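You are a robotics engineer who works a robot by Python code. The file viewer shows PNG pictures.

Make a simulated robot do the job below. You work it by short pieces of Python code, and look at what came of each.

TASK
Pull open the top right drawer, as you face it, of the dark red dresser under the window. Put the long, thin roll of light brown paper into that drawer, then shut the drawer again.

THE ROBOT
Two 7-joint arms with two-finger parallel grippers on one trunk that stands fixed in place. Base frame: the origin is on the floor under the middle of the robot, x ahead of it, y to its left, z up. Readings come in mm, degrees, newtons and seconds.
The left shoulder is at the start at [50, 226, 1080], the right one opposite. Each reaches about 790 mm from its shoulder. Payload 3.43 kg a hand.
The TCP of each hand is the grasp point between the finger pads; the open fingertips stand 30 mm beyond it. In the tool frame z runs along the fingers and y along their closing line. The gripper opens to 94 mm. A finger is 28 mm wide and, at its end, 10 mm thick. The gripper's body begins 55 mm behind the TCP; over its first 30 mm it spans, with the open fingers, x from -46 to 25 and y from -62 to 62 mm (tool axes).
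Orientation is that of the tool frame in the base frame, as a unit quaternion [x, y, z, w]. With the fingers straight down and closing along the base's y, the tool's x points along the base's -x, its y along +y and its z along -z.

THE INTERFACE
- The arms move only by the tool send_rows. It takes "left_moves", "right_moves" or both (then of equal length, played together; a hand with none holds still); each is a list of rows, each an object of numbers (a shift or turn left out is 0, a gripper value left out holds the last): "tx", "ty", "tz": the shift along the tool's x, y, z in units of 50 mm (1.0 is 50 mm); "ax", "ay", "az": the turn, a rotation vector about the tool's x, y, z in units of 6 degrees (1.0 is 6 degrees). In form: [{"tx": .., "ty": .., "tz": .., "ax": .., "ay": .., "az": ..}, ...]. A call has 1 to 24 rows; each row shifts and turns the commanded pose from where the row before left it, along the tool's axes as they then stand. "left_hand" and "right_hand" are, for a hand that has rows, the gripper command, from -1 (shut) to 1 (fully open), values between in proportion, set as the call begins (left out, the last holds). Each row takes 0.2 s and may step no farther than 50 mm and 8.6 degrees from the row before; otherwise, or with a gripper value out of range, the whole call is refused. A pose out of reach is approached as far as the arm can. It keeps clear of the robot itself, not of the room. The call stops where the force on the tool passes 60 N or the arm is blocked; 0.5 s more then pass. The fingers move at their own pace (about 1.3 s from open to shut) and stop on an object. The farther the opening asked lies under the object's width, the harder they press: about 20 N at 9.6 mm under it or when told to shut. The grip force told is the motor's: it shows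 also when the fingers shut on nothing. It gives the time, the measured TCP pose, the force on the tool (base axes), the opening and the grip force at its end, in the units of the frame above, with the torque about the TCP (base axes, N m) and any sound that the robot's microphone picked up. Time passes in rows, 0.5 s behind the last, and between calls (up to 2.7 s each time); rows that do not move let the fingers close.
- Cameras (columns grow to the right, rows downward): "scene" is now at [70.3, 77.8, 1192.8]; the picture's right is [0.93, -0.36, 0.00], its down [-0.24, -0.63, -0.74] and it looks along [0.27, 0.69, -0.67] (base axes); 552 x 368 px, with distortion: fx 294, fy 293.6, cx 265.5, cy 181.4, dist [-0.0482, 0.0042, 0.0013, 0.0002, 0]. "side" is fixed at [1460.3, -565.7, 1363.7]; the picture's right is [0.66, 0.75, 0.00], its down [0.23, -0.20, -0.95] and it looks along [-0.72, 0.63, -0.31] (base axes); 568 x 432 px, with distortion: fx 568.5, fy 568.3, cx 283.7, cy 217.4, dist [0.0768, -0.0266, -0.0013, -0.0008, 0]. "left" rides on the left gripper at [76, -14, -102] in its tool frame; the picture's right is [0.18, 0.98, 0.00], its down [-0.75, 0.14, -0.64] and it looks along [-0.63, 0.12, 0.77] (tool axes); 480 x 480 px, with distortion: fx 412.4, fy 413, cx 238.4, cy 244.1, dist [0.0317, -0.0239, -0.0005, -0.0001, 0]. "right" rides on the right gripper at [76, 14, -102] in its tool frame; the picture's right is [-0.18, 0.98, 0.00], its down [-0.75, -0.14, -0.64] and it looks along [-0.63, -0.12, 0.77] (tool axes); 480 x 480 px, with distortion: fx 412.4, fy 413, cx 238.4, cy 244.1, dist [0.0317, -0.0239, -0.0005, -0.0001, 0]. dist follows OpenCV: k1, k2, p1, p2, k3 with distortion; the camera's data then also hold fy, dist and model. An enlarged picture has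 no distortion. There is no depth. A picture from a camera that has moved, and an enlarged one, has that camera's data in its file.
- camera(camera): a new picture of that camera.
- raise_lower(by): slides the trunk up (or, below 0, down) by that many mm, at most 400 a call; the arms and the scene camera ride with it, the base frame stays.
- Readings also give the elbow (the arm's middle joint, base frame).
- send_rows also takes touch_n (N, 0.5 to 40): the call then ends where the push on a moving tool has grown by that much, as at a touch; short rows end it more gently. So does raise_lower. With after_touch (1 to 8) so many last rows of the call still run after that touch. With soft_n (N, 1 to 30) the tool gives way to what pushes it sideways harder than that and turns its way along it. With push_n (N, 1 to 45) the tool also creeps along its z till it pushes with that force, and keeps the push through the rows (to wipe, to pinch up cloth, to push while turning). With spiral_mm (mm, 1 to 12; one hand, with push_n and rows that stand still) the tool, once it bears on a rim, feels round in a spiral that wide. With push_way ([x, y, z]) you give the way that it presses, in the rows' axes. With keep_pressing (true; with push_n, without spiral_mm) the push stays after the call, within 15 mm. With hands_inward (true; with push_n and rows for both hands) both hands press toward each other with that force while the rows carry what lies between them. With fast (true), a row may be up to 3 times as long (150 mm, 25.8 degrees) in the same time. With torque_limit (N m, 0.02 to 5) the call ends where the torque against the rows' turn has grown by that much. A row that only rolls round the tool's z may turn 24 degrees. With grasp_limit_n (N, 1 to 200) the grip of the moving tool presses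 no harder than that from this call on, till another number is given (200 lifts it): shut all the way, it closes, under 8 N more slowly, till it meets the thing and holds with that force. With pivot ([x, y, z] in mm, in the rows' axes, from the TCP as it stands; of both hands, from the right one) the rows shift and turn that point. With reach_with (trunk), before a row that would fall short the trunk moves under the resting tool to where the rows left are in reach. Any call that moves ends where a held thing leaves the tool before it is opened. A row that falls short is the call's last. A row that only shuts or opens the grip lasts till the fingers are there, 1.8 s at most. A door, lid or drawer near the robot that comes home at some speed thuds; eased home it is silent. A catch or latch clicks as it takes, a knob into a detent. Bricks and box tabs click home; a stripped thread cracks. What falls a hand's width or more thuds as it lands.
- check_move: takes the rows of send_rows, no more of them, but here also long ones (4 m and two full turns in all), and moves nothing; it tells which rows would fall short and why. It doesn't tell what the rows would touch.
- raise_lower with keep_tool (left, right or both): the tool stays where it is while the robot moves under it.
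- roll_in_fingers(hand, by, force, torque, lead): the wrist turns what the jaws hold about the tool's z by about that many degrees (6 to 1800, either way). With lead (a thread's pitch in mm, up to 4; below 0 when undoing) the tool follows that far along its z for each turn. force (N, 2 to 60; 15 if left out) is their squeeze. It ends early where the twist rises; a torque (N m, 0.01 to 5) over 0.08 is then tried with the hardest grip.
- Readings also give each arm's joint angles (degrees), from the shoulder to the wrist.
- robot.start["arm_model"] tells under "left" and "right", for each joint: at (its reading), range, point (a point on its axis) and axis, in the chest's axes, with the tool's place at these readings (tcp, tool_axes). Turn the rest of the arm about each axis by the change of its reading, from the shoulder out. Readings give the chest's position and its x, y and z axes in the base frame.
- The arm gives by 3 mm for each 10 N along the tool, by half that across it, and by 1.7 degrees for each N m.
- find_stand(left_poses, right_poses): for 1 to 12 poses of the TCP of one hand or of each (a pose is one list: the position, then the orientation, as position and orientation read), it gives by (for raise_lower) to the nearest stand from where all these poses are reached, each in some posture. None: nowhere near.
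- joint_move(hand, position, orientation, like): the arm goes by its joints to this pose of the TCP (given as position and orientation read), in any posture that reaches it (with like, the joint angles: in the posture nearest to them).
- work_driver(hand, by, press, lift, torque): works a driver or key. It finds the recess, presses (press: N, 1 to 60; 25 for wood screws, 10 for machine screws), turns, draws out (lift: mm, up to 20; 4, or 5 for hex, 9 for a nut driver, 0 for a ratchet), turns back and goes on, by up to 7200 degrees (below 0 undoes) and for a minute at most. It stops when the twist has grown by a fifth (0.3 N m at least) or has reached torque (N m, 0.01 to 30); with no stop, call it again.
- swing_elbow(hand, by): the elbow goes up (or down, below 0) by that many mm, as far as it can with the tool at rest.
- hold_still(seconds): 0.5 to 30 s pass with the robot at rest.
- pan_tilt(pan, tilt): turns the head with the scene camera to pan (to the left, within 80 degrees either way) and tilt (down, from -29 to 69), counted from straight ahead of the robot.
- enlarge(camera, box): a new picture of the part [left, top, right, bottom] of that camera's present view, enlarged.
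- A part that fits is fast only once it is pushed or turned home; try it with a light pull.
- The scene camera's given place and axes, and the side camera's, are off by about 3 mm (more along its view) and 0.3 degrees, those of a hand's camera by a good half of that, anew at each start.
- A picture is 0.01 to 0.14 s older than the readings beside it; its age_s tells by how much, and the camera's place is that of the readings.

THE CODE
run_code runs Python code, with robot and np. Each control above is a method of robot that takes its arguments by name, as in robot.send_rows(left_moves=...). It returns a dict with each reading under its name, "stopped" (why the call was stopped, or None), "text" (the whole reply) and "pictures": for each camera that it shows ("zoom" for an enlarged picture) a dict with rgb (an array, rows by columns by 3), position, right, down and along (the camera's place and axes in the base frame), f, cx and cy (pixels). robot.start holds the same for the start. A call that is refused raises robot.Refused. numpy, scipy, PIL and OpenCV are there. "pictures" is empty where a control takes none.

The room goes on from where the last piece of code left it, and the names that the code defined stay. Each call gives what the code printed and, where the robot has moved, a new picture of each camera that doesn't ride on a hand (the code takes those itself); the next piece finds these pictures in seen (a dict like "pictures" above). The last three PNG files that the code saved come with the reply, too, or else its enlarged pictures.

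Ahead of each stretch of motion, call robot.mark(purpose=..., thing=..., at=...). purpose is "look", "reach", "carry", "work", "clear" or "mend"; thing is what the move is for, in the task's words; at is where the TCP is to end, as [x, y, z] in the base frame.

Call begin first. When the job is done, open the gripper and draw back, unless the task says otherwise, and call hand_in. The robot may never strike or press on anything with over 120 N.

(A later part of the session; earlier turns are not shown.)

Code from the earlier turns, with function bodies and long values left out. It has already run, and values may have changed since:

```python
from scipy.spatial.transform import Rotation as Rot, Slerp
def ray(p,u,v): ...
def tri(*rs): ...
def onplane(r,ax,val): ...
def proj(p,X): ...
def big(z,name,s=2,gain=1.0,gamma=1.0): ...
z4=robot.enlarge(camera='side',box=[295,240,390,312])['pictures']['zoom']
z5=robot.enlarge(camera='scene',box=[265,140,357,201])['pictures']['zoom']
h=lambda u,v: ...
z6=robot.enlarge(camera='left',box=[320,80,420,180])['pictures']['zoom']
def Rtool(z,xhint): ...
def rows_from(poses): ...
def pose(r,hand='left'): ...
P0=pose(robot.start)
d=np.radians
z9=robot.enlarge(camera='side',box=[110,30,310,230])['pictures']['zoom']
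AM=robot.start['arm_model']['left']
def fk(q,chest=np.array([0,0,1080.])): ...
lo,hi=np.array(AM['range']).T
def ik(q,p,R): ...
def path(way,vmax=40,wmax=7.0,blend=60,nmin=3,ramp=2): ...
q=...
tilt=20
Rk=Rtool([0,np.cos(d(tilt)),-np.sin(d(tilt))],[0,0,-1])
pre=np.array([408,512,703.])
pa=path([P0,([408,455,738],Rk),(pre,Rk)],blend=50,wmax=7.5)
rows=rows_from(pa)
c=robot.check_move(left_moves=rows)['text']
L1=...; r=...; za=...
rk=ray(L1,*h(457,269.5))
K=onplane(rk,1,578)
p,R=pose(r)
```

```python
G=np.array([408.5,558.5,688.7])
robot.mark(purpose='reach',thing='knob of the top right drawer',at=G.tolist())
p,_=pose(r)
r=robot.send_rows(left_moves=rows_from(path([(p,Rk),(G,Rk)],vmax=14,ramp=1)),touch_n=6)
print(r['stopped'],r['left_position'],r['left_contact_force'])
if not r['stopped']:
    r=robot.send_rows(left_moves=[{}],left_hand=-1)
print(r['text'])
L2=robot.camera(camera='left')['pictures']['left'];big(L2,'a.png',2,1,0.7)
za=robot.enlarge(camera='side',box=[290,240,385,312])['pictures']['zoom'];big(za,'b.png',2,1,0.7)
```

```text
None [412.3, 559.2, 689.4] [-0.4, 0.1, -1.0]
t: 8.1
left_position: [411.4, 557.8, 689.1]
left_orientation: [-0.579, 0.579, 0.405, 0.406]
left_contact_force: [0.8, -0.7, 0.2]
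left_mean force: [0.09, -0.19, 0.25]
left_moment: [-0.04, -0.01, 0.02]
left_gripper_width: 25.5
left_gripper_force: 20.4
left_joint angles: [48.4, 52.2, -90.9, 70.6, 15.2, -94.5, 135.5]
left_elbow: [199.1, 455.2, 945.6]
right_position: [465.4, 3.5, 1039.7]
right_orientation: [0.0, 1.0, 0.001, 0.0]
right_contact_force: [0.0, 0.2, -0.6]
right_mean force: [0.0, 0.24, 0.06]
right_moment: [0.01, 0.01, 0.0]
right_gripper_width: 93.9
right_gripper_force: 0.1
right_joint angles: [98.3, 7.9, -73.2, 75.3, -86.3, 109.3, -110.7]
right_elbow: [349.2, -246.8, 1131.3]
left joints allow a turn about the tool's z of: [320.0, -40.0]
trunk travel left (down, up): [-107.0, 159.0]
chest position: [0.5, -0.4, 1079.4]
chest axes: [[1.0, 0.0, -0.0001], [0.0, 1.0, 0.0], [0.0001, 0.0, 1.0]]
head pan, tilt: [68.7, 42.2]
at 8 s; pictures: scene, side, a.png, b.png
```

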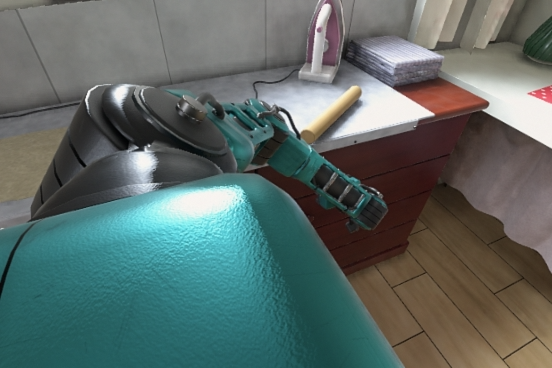

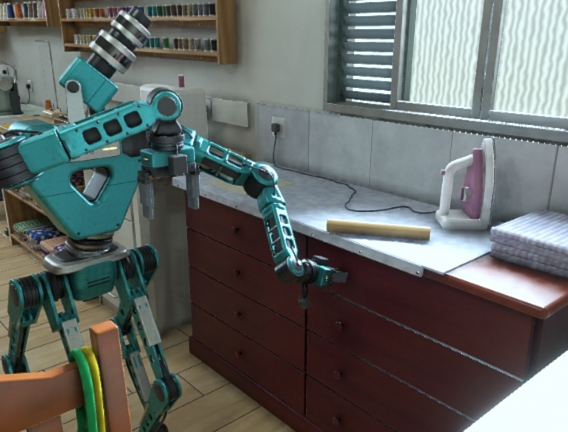

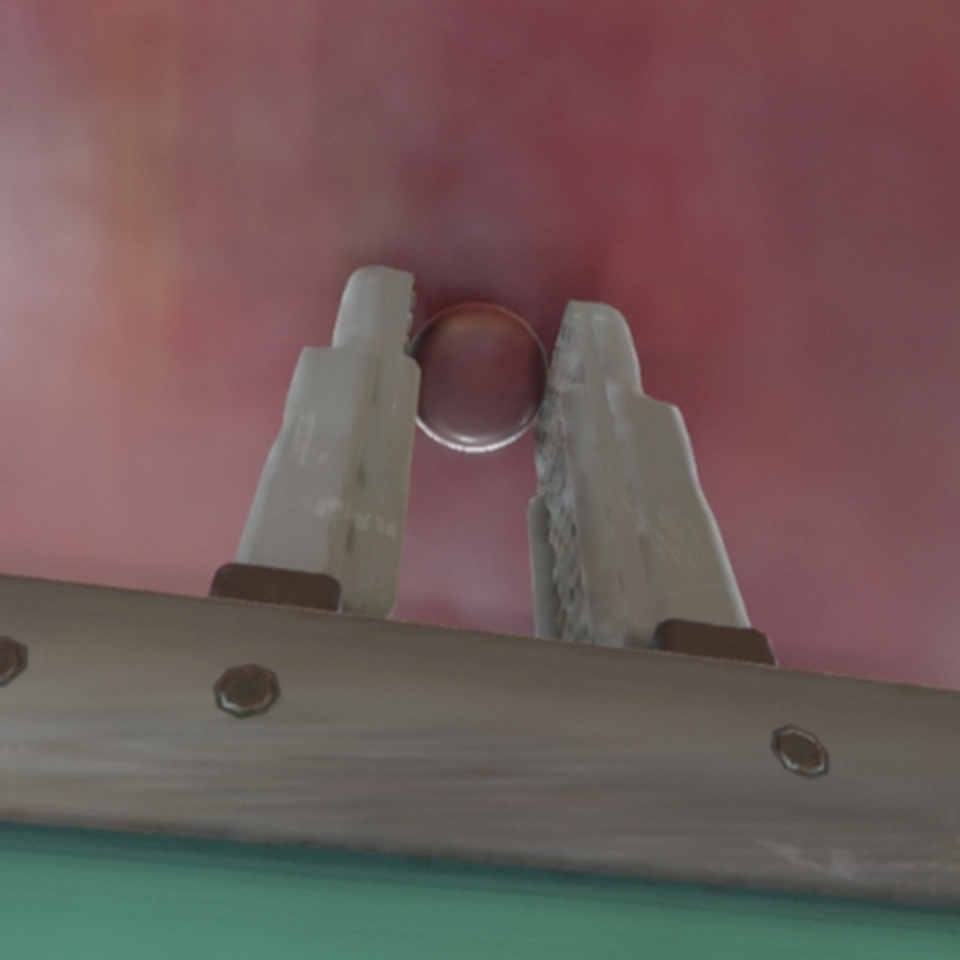

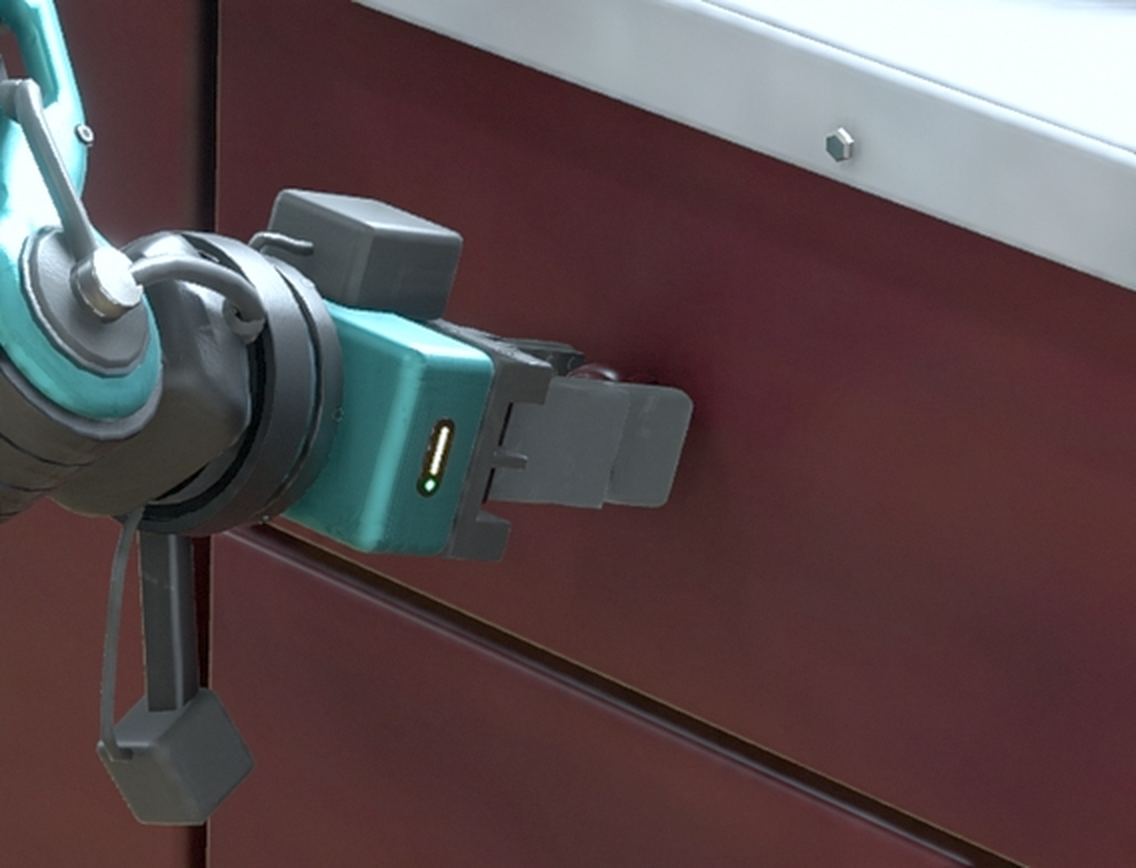

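```python
p=np.array([411.7,558.2,689.7])
pa=path([(p,Rk),(p+[0,-250,0],Rk)],vmax=16,ramp=3)
rows=rows_from(pa);c=robot.check_move(left_moves=rows)['text'];print(len(rows),c)
if 'every row' in c:
    robot.mark(purpose='work',thing='top right drawer',at=pa[-1][0].tolist())
    r=robot.send_rows(left_moves=rows,soft_n=10)
    print(r['text'])
    L2=robot.camera(camera='left')['pictures']['left'];big(L2,'a.png',1,1,0.7)
    za=robot.enlarge(camera='side',box=[200,190,520,432])['pictures']['zoom'];big(za,'b.png',2,1,0.7)
    zb=robot.enlarge(camera='scene',box=[270,70,552,258])['pictures']['zoom'];big(zb,'c.png',2,1,0.7)
```

```text
19 every row is in reach
t: 12.3
left_position: [412.4, 313.9, 688.9]
left_orientation: [0.579, -0.575, -0.408, -0.408]
left_contact_force: [0.0, 10.1, 0.4]
left_moment: [0.08, -0.07, 0.06]
left_gripper_width: 25.5
left_gripper_force: 20.2
left_joint angles: [64.1, 22.9, -117.2, 75.5, 45.5, -116.3, 159.8]
left_elbow: [303.9, 326.8, 946.3]
right_position: [465.3, 3.9, 1039.7]
right_orientation: [0.0, 1.0, 0.001, 0.0]
right_contact_force: [-0.5, -0.5, 0.0]
right_moment: [-0.02, 0.0, -0.01]
right_gripper_width: 93.9
right_gripper_force: 0.0
right_joint angles: [98.3, 7.9, -73.2, 75.3, -86.3, 109.3, -110.7]
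right_elbow: [349.2, -246.8, 1131.3]
left joints allow a turn about the tool's z of: [340.0, -10.0]
trunk travel left (down, up): [-107.0, 159.0]
chest position: [-0.9, -0.5, 1080.3]
chest axes: [[1.0, 0.0, 0.0], [0.0, 1.0, -0.0006], [0.0, 0.0006, 1.0]]
head pan, tilt: [68.7, 42.2]
at 12 s; pictures: scene, side, a.png, b.png, c.png
```

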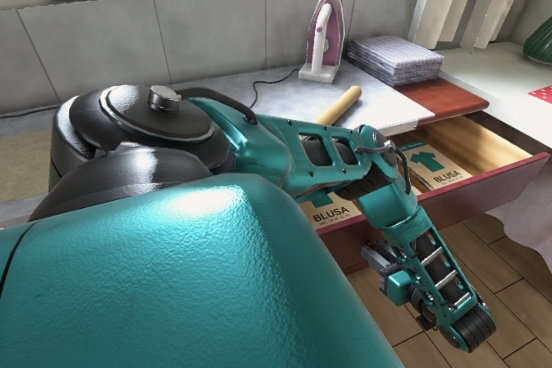

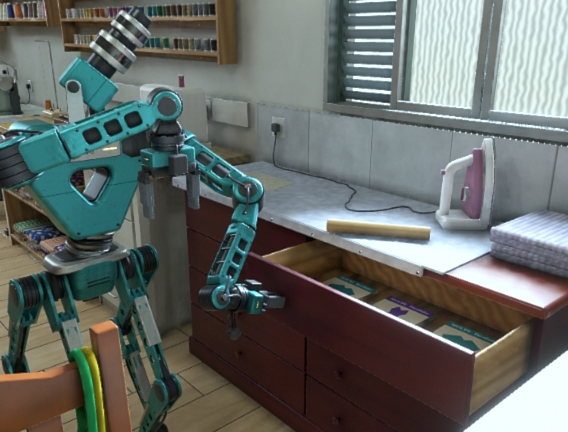

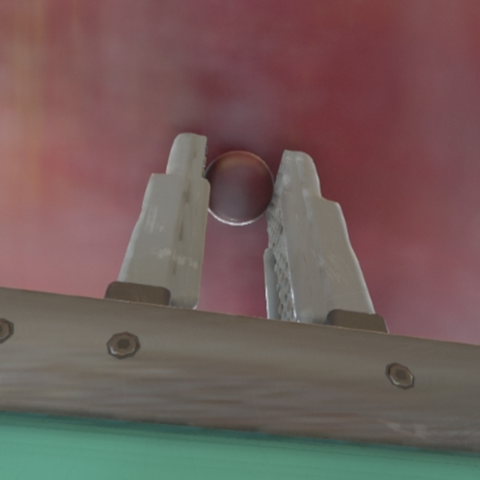

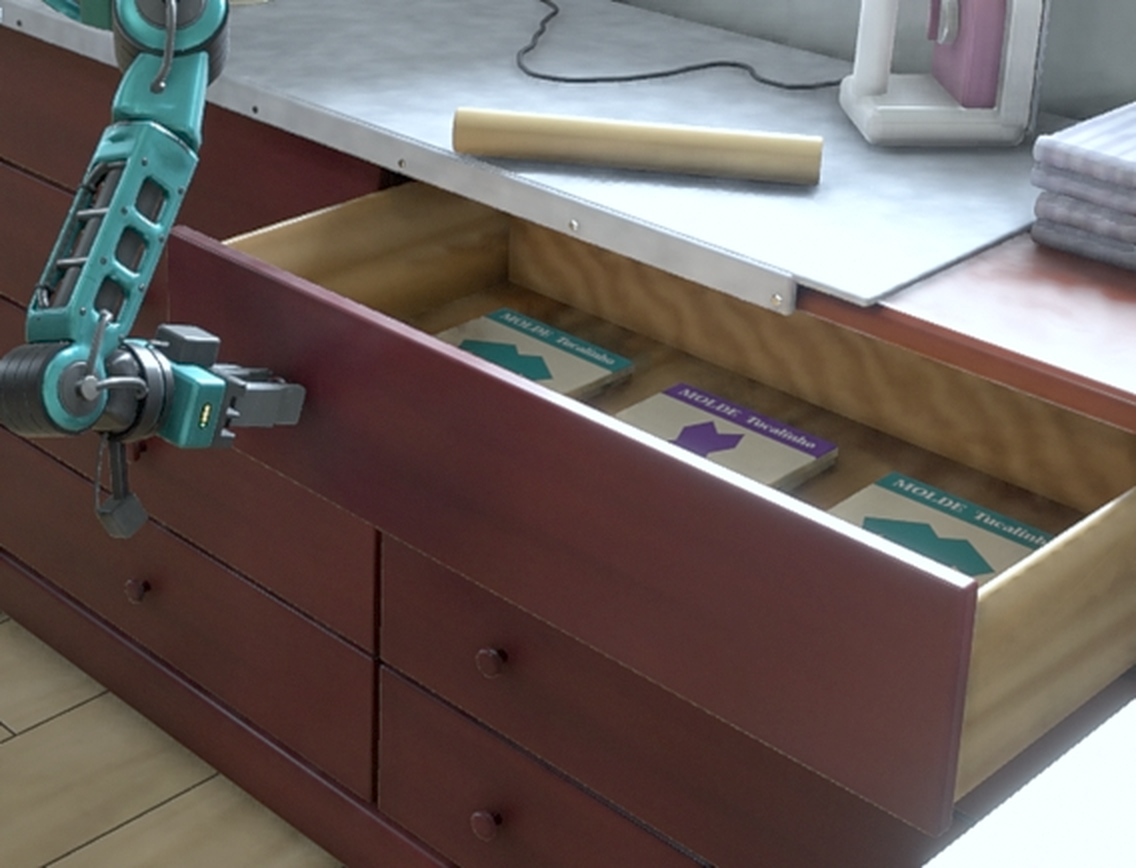

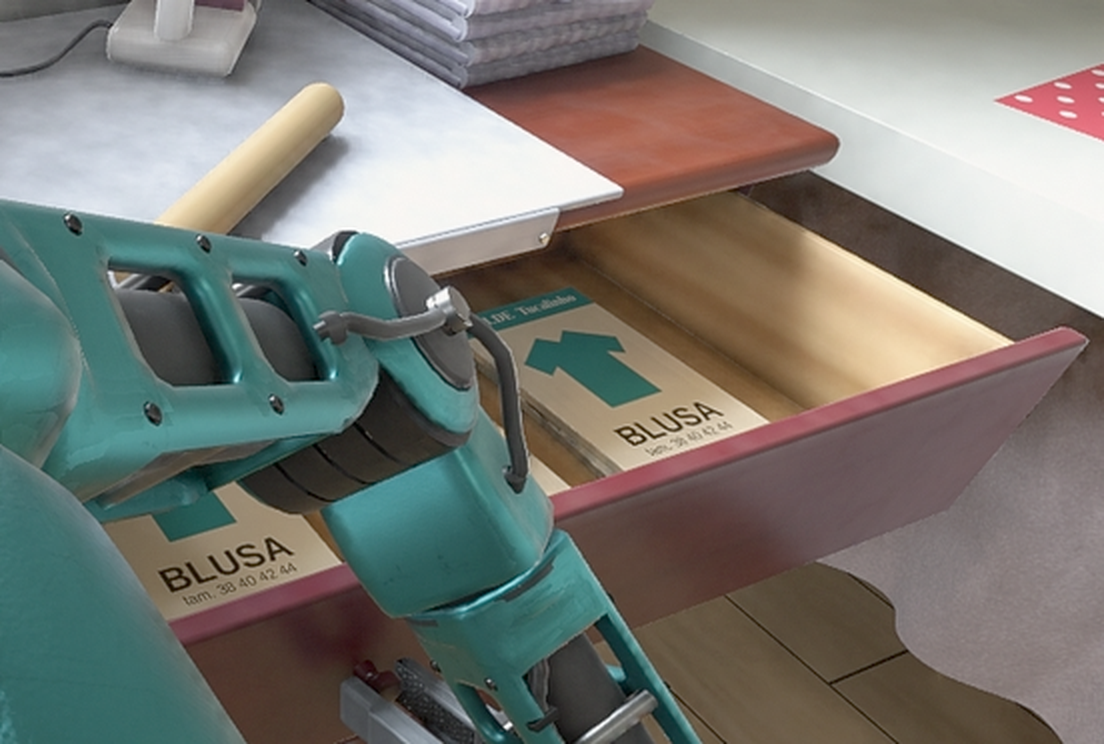

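```python
zc=robot.enlarge(camera='side',box=[415,305,510,377])['pictures']['zoom'];big(zc,'a.png',2,1,0.7)
zd=robot.enlarge(camera='scene',box=[390,132,482,193])['pictures']['zoom'];big(zd,'b.png',2,1,0.7)
ze=robot.enlarge(camera='side',box=[310,250,440,349])['pictures']['zoom'];big(ze,'c.png',2,1,0.7)
print('front top right',tri(ray(za,*h(968,584)),ray(zb,*h(1075,334))))
print(onplane(ray(za,*h(180,228)),2,762))
```

```text
front top right (array([960.6, 361.5, 761.3]), [1.3, 1.3])
[252.2 364.6 762. ]
at 12 s; pictures: a.png, b.png, c.png
```

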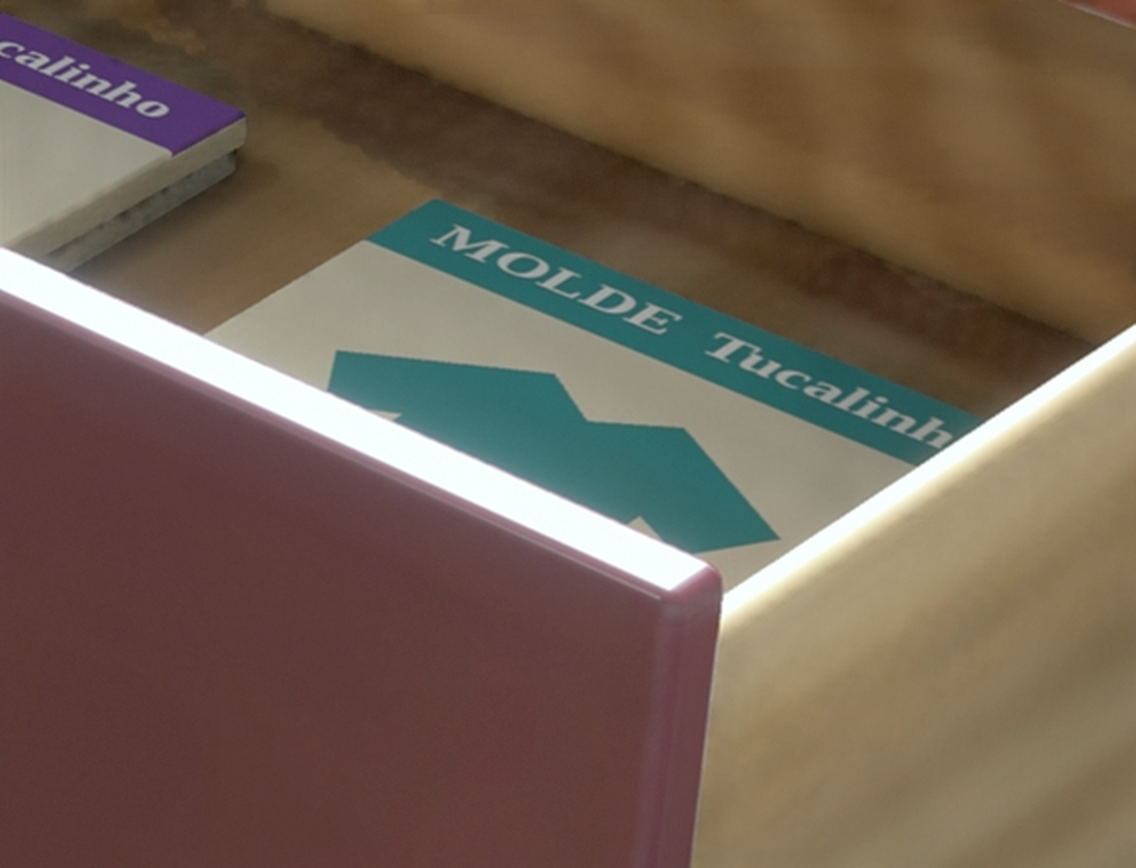

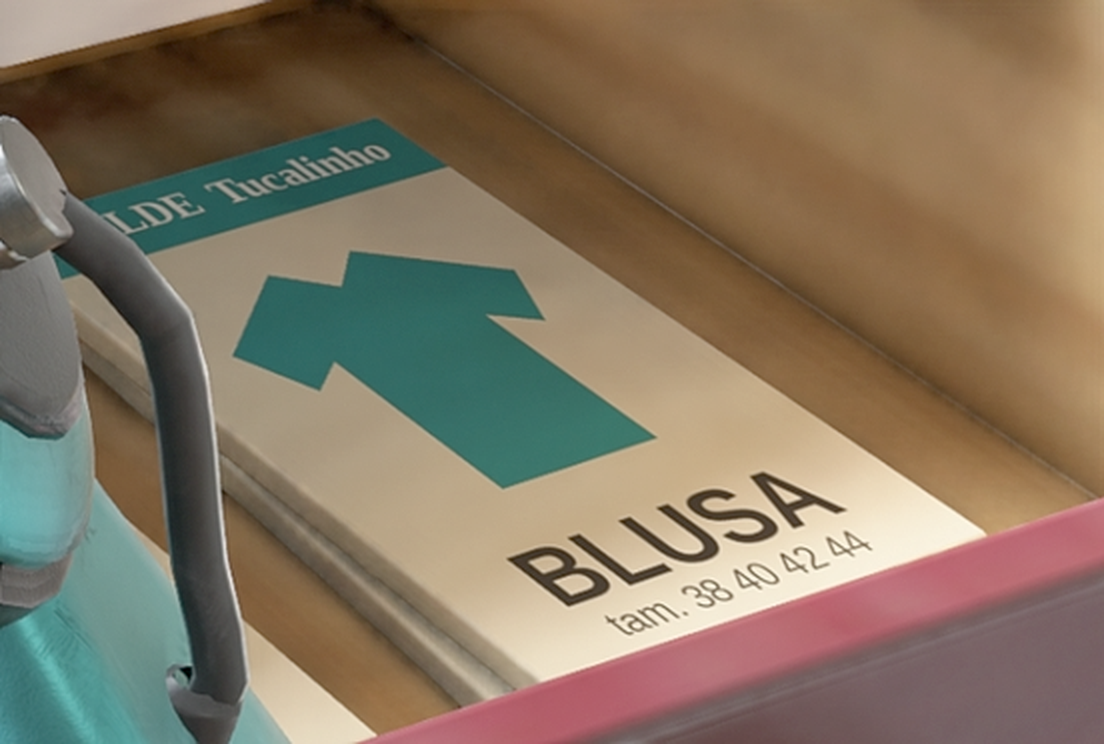

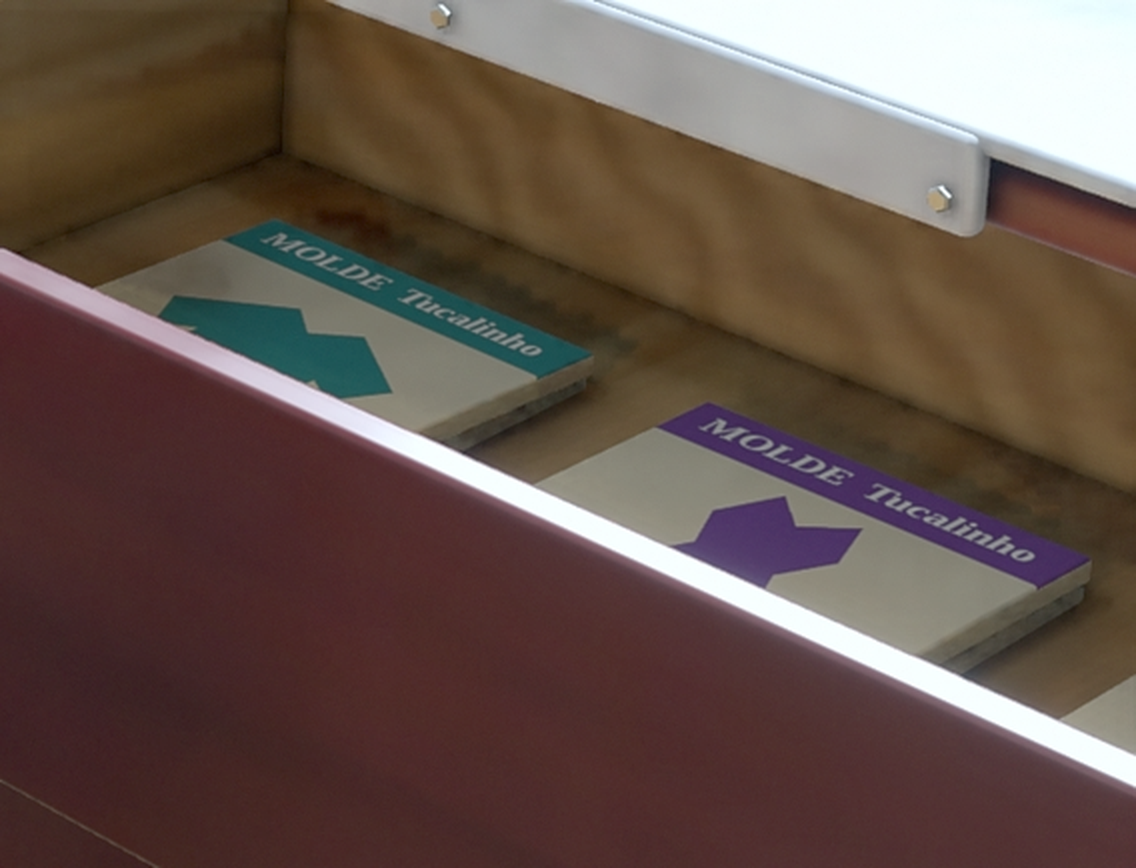

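```python
for a,b in [((336,351),(233,355)),((554,374),(269,276)),((684,428),(350,251)),((780,539),(514,270))]:
    X=tri(ray(zc,*h(*a)),ray(zd,*h(*b)));print(X)
zt=X[0][2]
for a in [(271,220),(594,354),(707,402),(1091,559)]: print(onplane(ray(ze,*h(*a)),2,zt+2))
print('back corner',onplane(ray(ze,*h(281,153)),2,zt+2-16))
for a in [(378,118),(985,535),(540,680)]: print(onplane(ray(zd,*h(*a)),2,zt-2))
# iron
print('iron base',onplane(ray(za,*h(868,145)),2,805),onplane(ray(za,*h(1020,145)),2,805),onplane(ray(za,*h(840,108)),2,805))
```

```text
(array([754.8, 586.4, 630.7]), [2.1, 2.1])
(array([790.5, 612.3, 630.4]), [2.5, 2.5])
(array([820.4, 613.4, 630.3]), [2.4, 2.4])
(array([856.8, 589.3, 630.3]), [2.3, 2.3])
[333.1 661.5 632.3]
[482.5 662.1 632.3]
[531.2 661.7 632.3]
[680.3 663.6 632.3]
back corner [267.6 737.1 616.3]
[876.6 661.6 628.3]
[882.7 456.  628.3]
[734.6 455.8 628.3]
iron base [567.7 844.6 805. ] [651.1 939.8 805. ] [494.6 910.7 805. ]
at 12 s; pictures: none, as the robot has not moved
```

```python
def Ryp(yaw,pitch):
    f=np.array([np.cos(d(yaw)),np.sin(d(yaw)),0]);z=f*np.cos(d(pitch))+[0,0,-np.sin(d(pitch))]
    return Rtool(z,-f*np.sin(d(pitch))+[0,0,-np.cos(d(pitch))])
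A=np.array([362.,566.,826.]);B=np.array([603.5,725.5,826.]);C=(A+B)/2
yawr=np.degrees(np.arctan2(*(B-A)[1::-1]));print(yawr,np.linalg.norm(B-A))
Rr=Ryp(yawr,78)
Gr=C-Rr.apply([0,0,20])
p,R=pose(r);p=p+[0,-2.5,0]
way=[(p,R),([412,287,718],Ryp(90,29)),([416,292,830],Ryp(82,55)),([440,440,915],Ryp(55,74)),(Gr-Rr.apply([0,0,75]),Rr)]
pa=path(way,vmax=40,wmax=7,blend=30)
q=np.array(r['left_joint angles'])
hull=np.array([[x,y,30] for x in(-14,14) for y in(-48,48)]+[[x,y,z] for x in(-46,25) for y in(-62,62) for z in(-55,-100)]+[[95,-14,-90]])
for pp,RR in pa:
    q=ik(q,pp,RR);pts=fk(q)[2];H=pp+RR.apply(hull);low=H[H[:,2]<775]
    print(pp,'minz %.0f'%H[:,2].min(),'maxy low',low[:,1].max().round() if len(low) else None,'elb',pts[3],q)
print(len(pa),robot.check_move(left_moves=rows_from(pa+[(Gr,Rr)]))['text'])
for u,v in [(313,560),(497,535),(522,620),(305,650)]: print(onplane(ray(z9,*h(u,v)),0,465.3+25)-[465.3,3.5,1039.7])
```

```text
33.442986156030116 289.4175184746079
[412.4 311.4 688.9] minz 629 maxy low 345.0 elb [308.8 322.2 951.9] [  65.6   21.8 -119.8   75.3   48.2 -115.   161. ]
[412.3 305.5 696. ] minz 641 maxy low 339.0 elb [310.5 327.  959.2] [  67.1   22.8 -119.    78.2   49.4 -115.   161.4]
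[412.2 294.8 710.5] minz 665 maxy low 328.0 elb [311.6 337.7 971.8] [  69.4   25.  -116.6   83.8   51.1 -114.9  161.6]
[412.7 288.  736. ] minz 706 maxy low 322.0 elb [309.3 359.6 993.3] [  73.2   29.6 -113.6   92.3   53.2 -113.8  160.6]
[413.7 289.1 764.5] minz 734 maxy low 324.0 elb [ 301.1  385.7 1016.3] [  77.3   35.3 -110.8  100.3   55.1 -111.8  157.8]
[414.7 290.3 793. ] minz 761 maxy low 305.0 elb [ 288.7  409.6 1036.8] [  81.2   40.8 -107.7  106.7   57.8 -109.4  154. ]
[416.  294.1 820.7] minz 788 maxy low None elb [ 272.4  432.  1054.5] [  84.8   46.4 -104.5  111.3   61.  -106.7  148.9]
[419.6 314.1 842.6] minz 809 maxy low None elb [ 246.9  457.6 1069.2] [  88.1   53.3 -102.7  114.2   62.8 -102.7  139.5]
[424.6 345.2 860.6] minz 827 maxy low None elb [ 214.6  481.8 1079.4] [  91.2   61.  -101.6  114.9   64.1  -98.   126.6]
[429.7 376.4 878.5] minz 844 maxy low None elb [ 183.9  499.  1085.7] [  93.9   67.6 -100.1  113.5   66.9  -93.8  112.6]
[434.7 407.6 896.4] minz 863 maxy low None elb [ 158.5  510.  1089.1] [ 96.3  72.8 -98.4 109.9  71.1 -90.7  98.1]
[439.8 440.3 911.2] minz 878 maxy low None elb [ 140.9  516.  1090.5] [ 98.1  76.3 -97.  104.5  75.4 -88.8  83.7]
[445.1 477.8 915.8] minz 883 maxy low None elb [ 130.5  519.1 1089.9] [ 98.6  78.3 -96.5  98.1  77.6 -86.7  70.7]
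[450.4 517.  916.6] minz 884 maxy low None elb [ 126.3  520.3 1089.3] [ 98.6  79.2 -96.4  90.5  79.3 -84.6  58.1]
[455.7 556.3 917.3] minz 885 maxy low None elb [ 128.6  519.6 1089.6] [ 98.5  78.7 -96.2  81.4  81.6 -82.8  45.2]
[461.  595.6 918.1] minz 886 maxy low None elb [ 138.4  516.8 1090.6] [ 98.2  76.8 -96.1  70.4  84.3 -81.6  31.7]
[464.5 621.8 918.7] minz 886 maxy low None elb [ 149.8  513.1 1091.6] [ 97.8  74.5 -95.9  61.6  86.4 -81.1  22.2]
[466.3 634.9 918.9] minz 887 maxy low None elb [ 157.5  510.2 1092.1] [ 97.5  73.  -95.7  56.5  87.5 -80.9  17.1]
18 every row is in reach
[ 25.  -54.3  92.2]
[25.  40.2 90.5]
[25.  51.5 48.4]
[ 25.  -61.4  52.9]
at 12 s; pictures: scene, side
```

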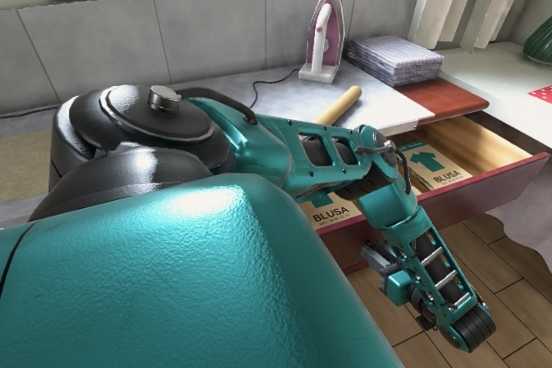

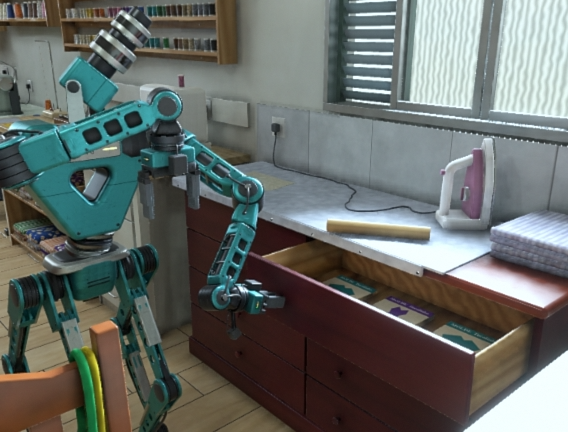

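```python
robot.mark(purpose='clear',thing='knob of the top right drawer',at=list(map(float,r['left_position'])))
r=robot.send_rows(left_moves=[{}],left_hand=0.55)
print(r['left_position'],r['left_orientation'],r['left_gripper_width'],r['left_contact_force'])
way[0]=pose(r)
pa=path(way,vmax=40,wmax=7,blend=30)
robot.mark(purpose='reach',thing='roll of light brown paper',at=pa[-1][0].tolist())
r=robot.send_rows(left_moves=rows_from(pa));cmd=pa[-1]
print(cmd[0],cmd[1].as_quat().round(3).tolist());print(r['text'])
L3=robot.camera(camera='left')['pictures']['left'];big(L3,'a.png',2,1,1)
za=robot.enlarge(camera='side',box=[270,140,470,292])['pictures']['zoom'];big(za,'b.png',2,1,0.8)
zb=robot.enlarge(camera='scene',box=[270,70,552,258])['pictures']['zoom'];big(zb,'c.png',2,1,0.7)
print([proj(L3,A+(B-A)*t)*2+.5 for t in (0.3,0.4,0.5,0.6)])
```

```text
[412.4, 313.8, 688.9] [0.579, -0.575, -0.408, -0.408] 72.9 [0.1, -0.2, -0.5]
[466.3 634.9 918.9] [0.286, -0.952, -0.03, -0.1]
t: 17.8
left_position: [468.8, 630.7, 914.5]
left_orientation: [-0.283, 0.954, 0.027, 0.096]
left_contact_force: [0.5, -0.5, -0.4]
left_moment: [0.02, -0.02, 0.05]
left_gripper_width: 72.9
left_gripper_force: 0.1
left_joint angles: [95.0, 72.6, -92.7, 56.4, 86.9, -81.6, 17.0]
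left_elbow: [160.5, 511.6, 1091.6]
right_position: [465.1, 3.6, 1039.8]
right_orientation: [0.0, 1.0, 0.001, 0.0]
right_contact_force: [0.3, 0.2, 1.0]
right_moment: [0.01, 0.0, -0.01]
right_gripper_width: 93.9
right_gripper_force: 0.0
right_joint angles: [98.3, 7.9, -73.2, 75.3, -86.3, 109.3, -110.7]
right_elbow: [349.2, -246.8, 1131.3]
left joints allow a turn about the tool's z of: [190.0, -150.0]
trunk travel left (down, up): [-108.0, 159.0]
chest position: [-1.0, -1.0, 1080.6]
chest axes: [[1.0, 0.0, 0.0002], [0.0, 1.0, 0.0], [-0.0002, 0.0, 1.0]]
head pan, tilt: [68.7, 42.2]
[array([556.7, -38.6]), array([523.3, 110.8]), array([497.4, 226.3]), array([476.8, 318.2])]
at 18 s; pictures: scene, side, a.png, b.png, c.png
```

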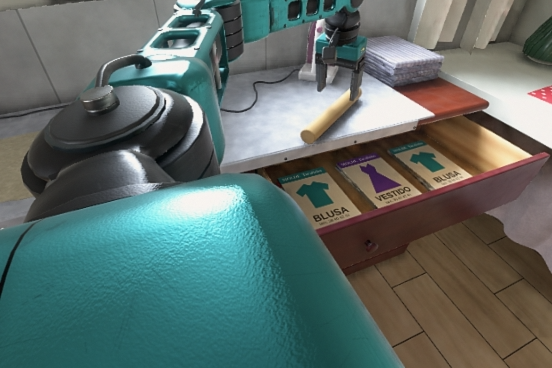

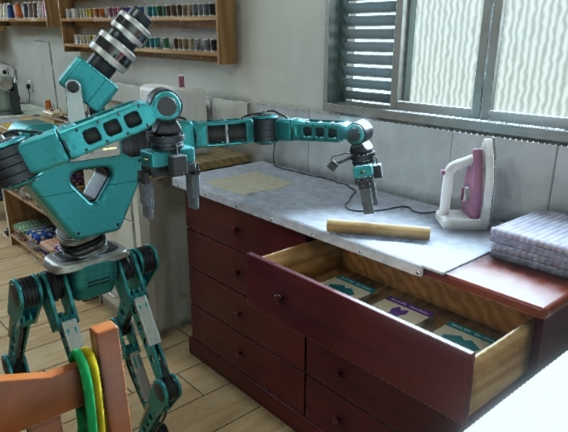

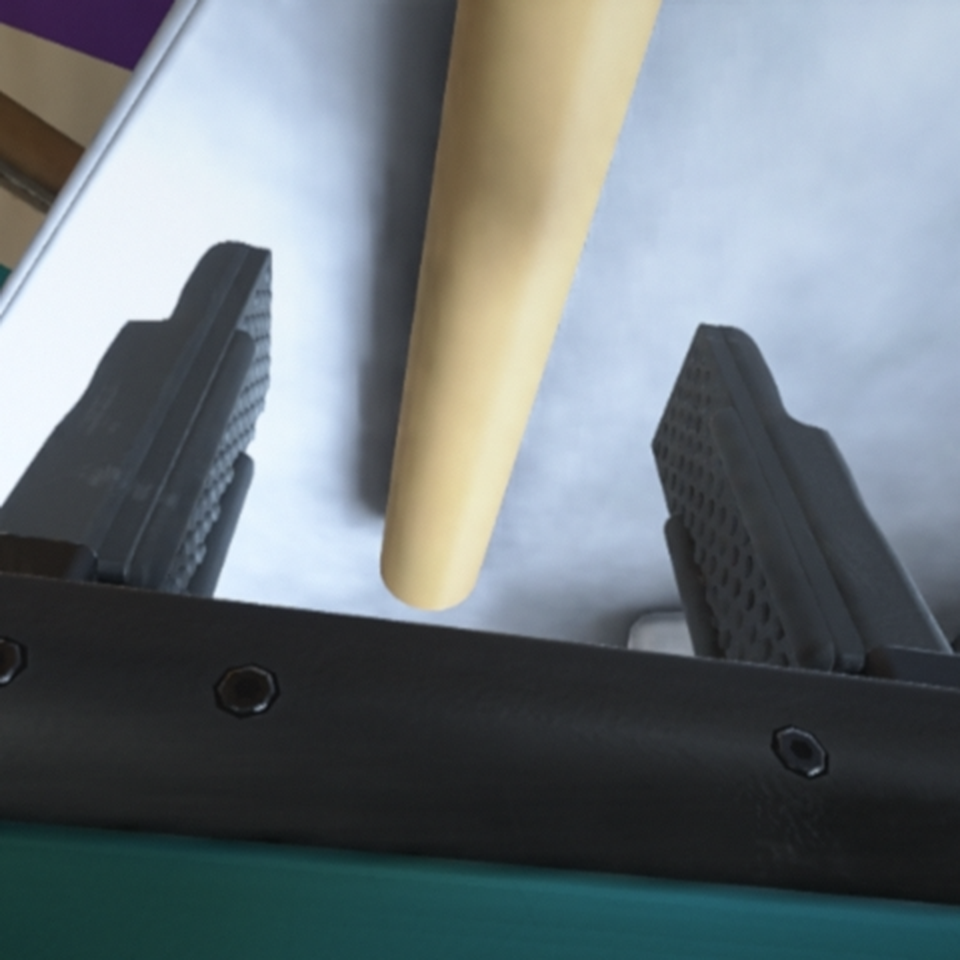

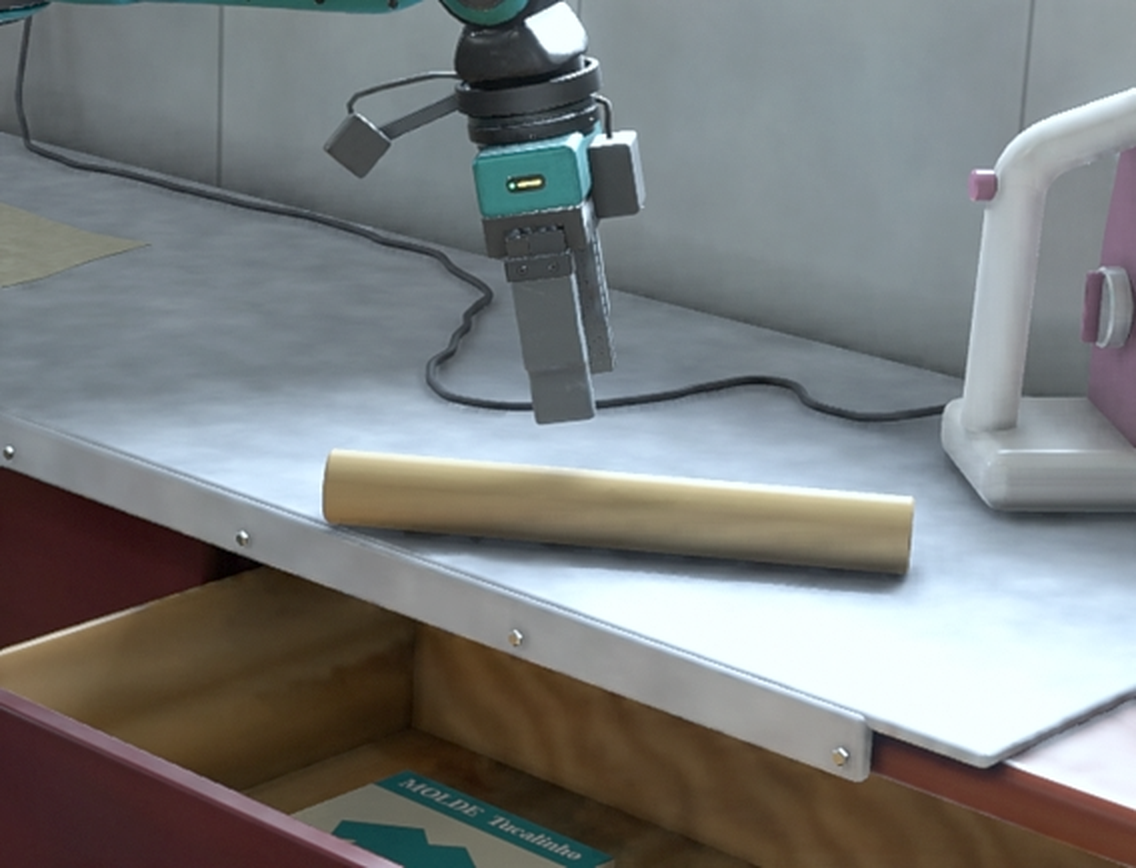

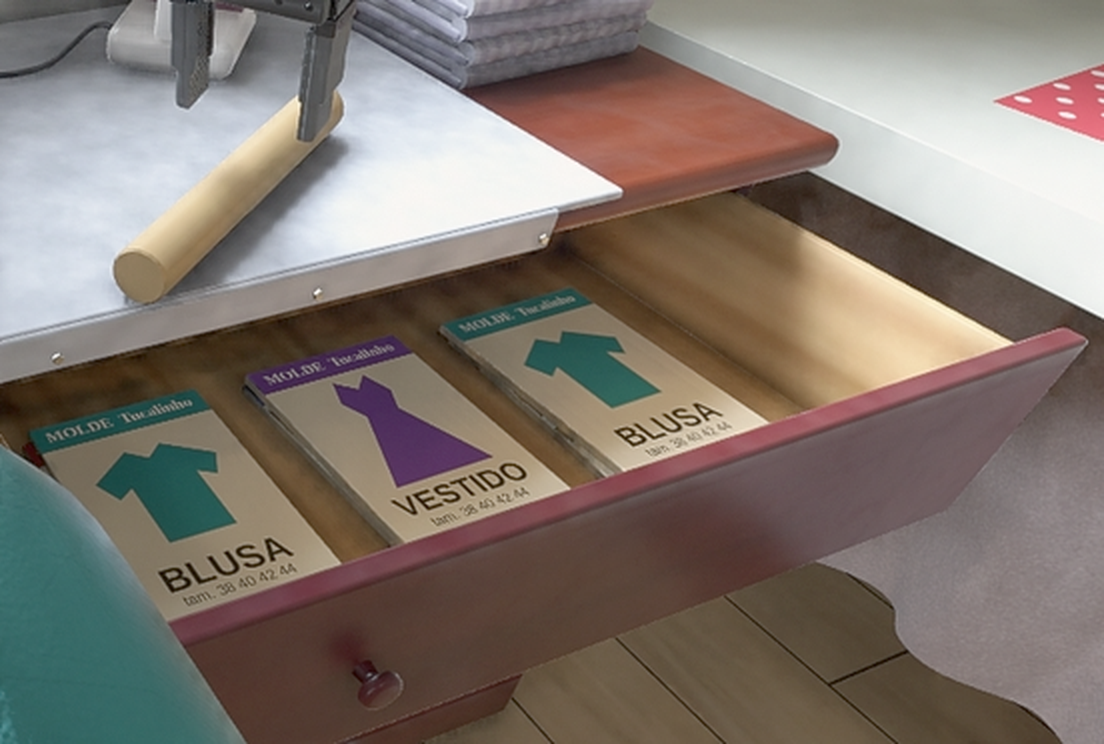

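```python
p,R=pose(r)
for (u0,u1,v) in [(457,662,0),(425,590,226),(384,490,545)]:
    a=ray(L3,*h(u0,v));b=ray(L3,*h(u1,v));m=(a[0],(a[1]+b[1])/np.linalg.norm(a[1]+b[1]))
    X=onplane(m,2,826);print(X,Rr.inv().apply(X-C))
G2=Gr+Rr.apply([0,3.5,0])
robot.mark(purpose='reach',thing='roll of light brown paper',at=G2.tolist())
r=robot.send_rows(left_moves=rows_from(path([(p,R),(G2,Rr)],vmax=20,ramp=2)));cmd=(G2,Rr)
print(G2,r['stopped'],r['left_position'],r['left_contact_force'])
if np.linalg.norm(r['left_contact_force'])<4:
    r=robot.send_rows(left_moves=[{}],left_hand=-1)
print(r['text'])
L4=robot.camera(camera='left')['pictures']['left'];big(L4,'a.png',2,1,1)
za=robot.enlarge(camera='side',box=[310,160,450,266])['pictures']['zoom'];big(za,'b.png',2,1,0.8)
zb=robot.enlarge(camera='scene',box=[270,60,400,147])['pictures']['zoom'];big(zb,'c.png',2,1,0.8)
```

```text
[438.7 619.  826. ] [ 50.4   2.  -10.7]
[481.  647.4 826. ] [ 0.5  2.3 -0.1]
[595.5 725.2 826. ] [-134.8    4.1   28.7]
[477.4 646.4 845.6] None [477.0, 645.8, 847.9] [0.1, 0.2, 0.3]
t: 20.3
left_position: [476.9, 645.8, 847.7]
left_orientation: [-0.288, 0.951, 0.03, 0.104]
left_contact_force: [-1.1, 0.0, -0.4]
left_mean force: [0.02, 0.08, 0.2]
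left_moment: [0.07, -0.12, -0.05]
left_gripper_width: 33.8
left_gripper_force: 20.1
left_joint angles: [84.6, 68.9, -92.5, 48.1, 91.0, -71.0, 13.3]
left_elbow: [176.3, 502.0, 1066.2]
right_position: [465.3, 3.5, 1039.7]
right_orientation: [0.0, 1.0, 0.001, 0.0]
right_contact_force: [-0.2, -0.1, -0.3]
right_mean force: [-0.01, -0.13, -0.11]
right_moment: [0.0, -0.01, -0.02]
right_gripper_width: 93.9
right_gripper_force: 0.0
right_joint angles: [98.3, 7.9, -73.2, 75.3, -86.3, 109.3, -110.7]
right_elbow: [349.2, -246.8, 1131.3]
left joints allow a turn about the tool's z of: [180.0, -160.0]
trunk travel left (down, up): [-108.0, 159.0]
chest position: [-0.9, -1.0, 1080.7]
chest axes: [[1.0, 0.0, 0.0], [0.0, 1.0, 0.0], [0.0, 0.0, 1.0]]
head pan, tilt: [68.7, 42.2]
at 20 s; pictures: scene, side, a.png, b.png, c.png
```

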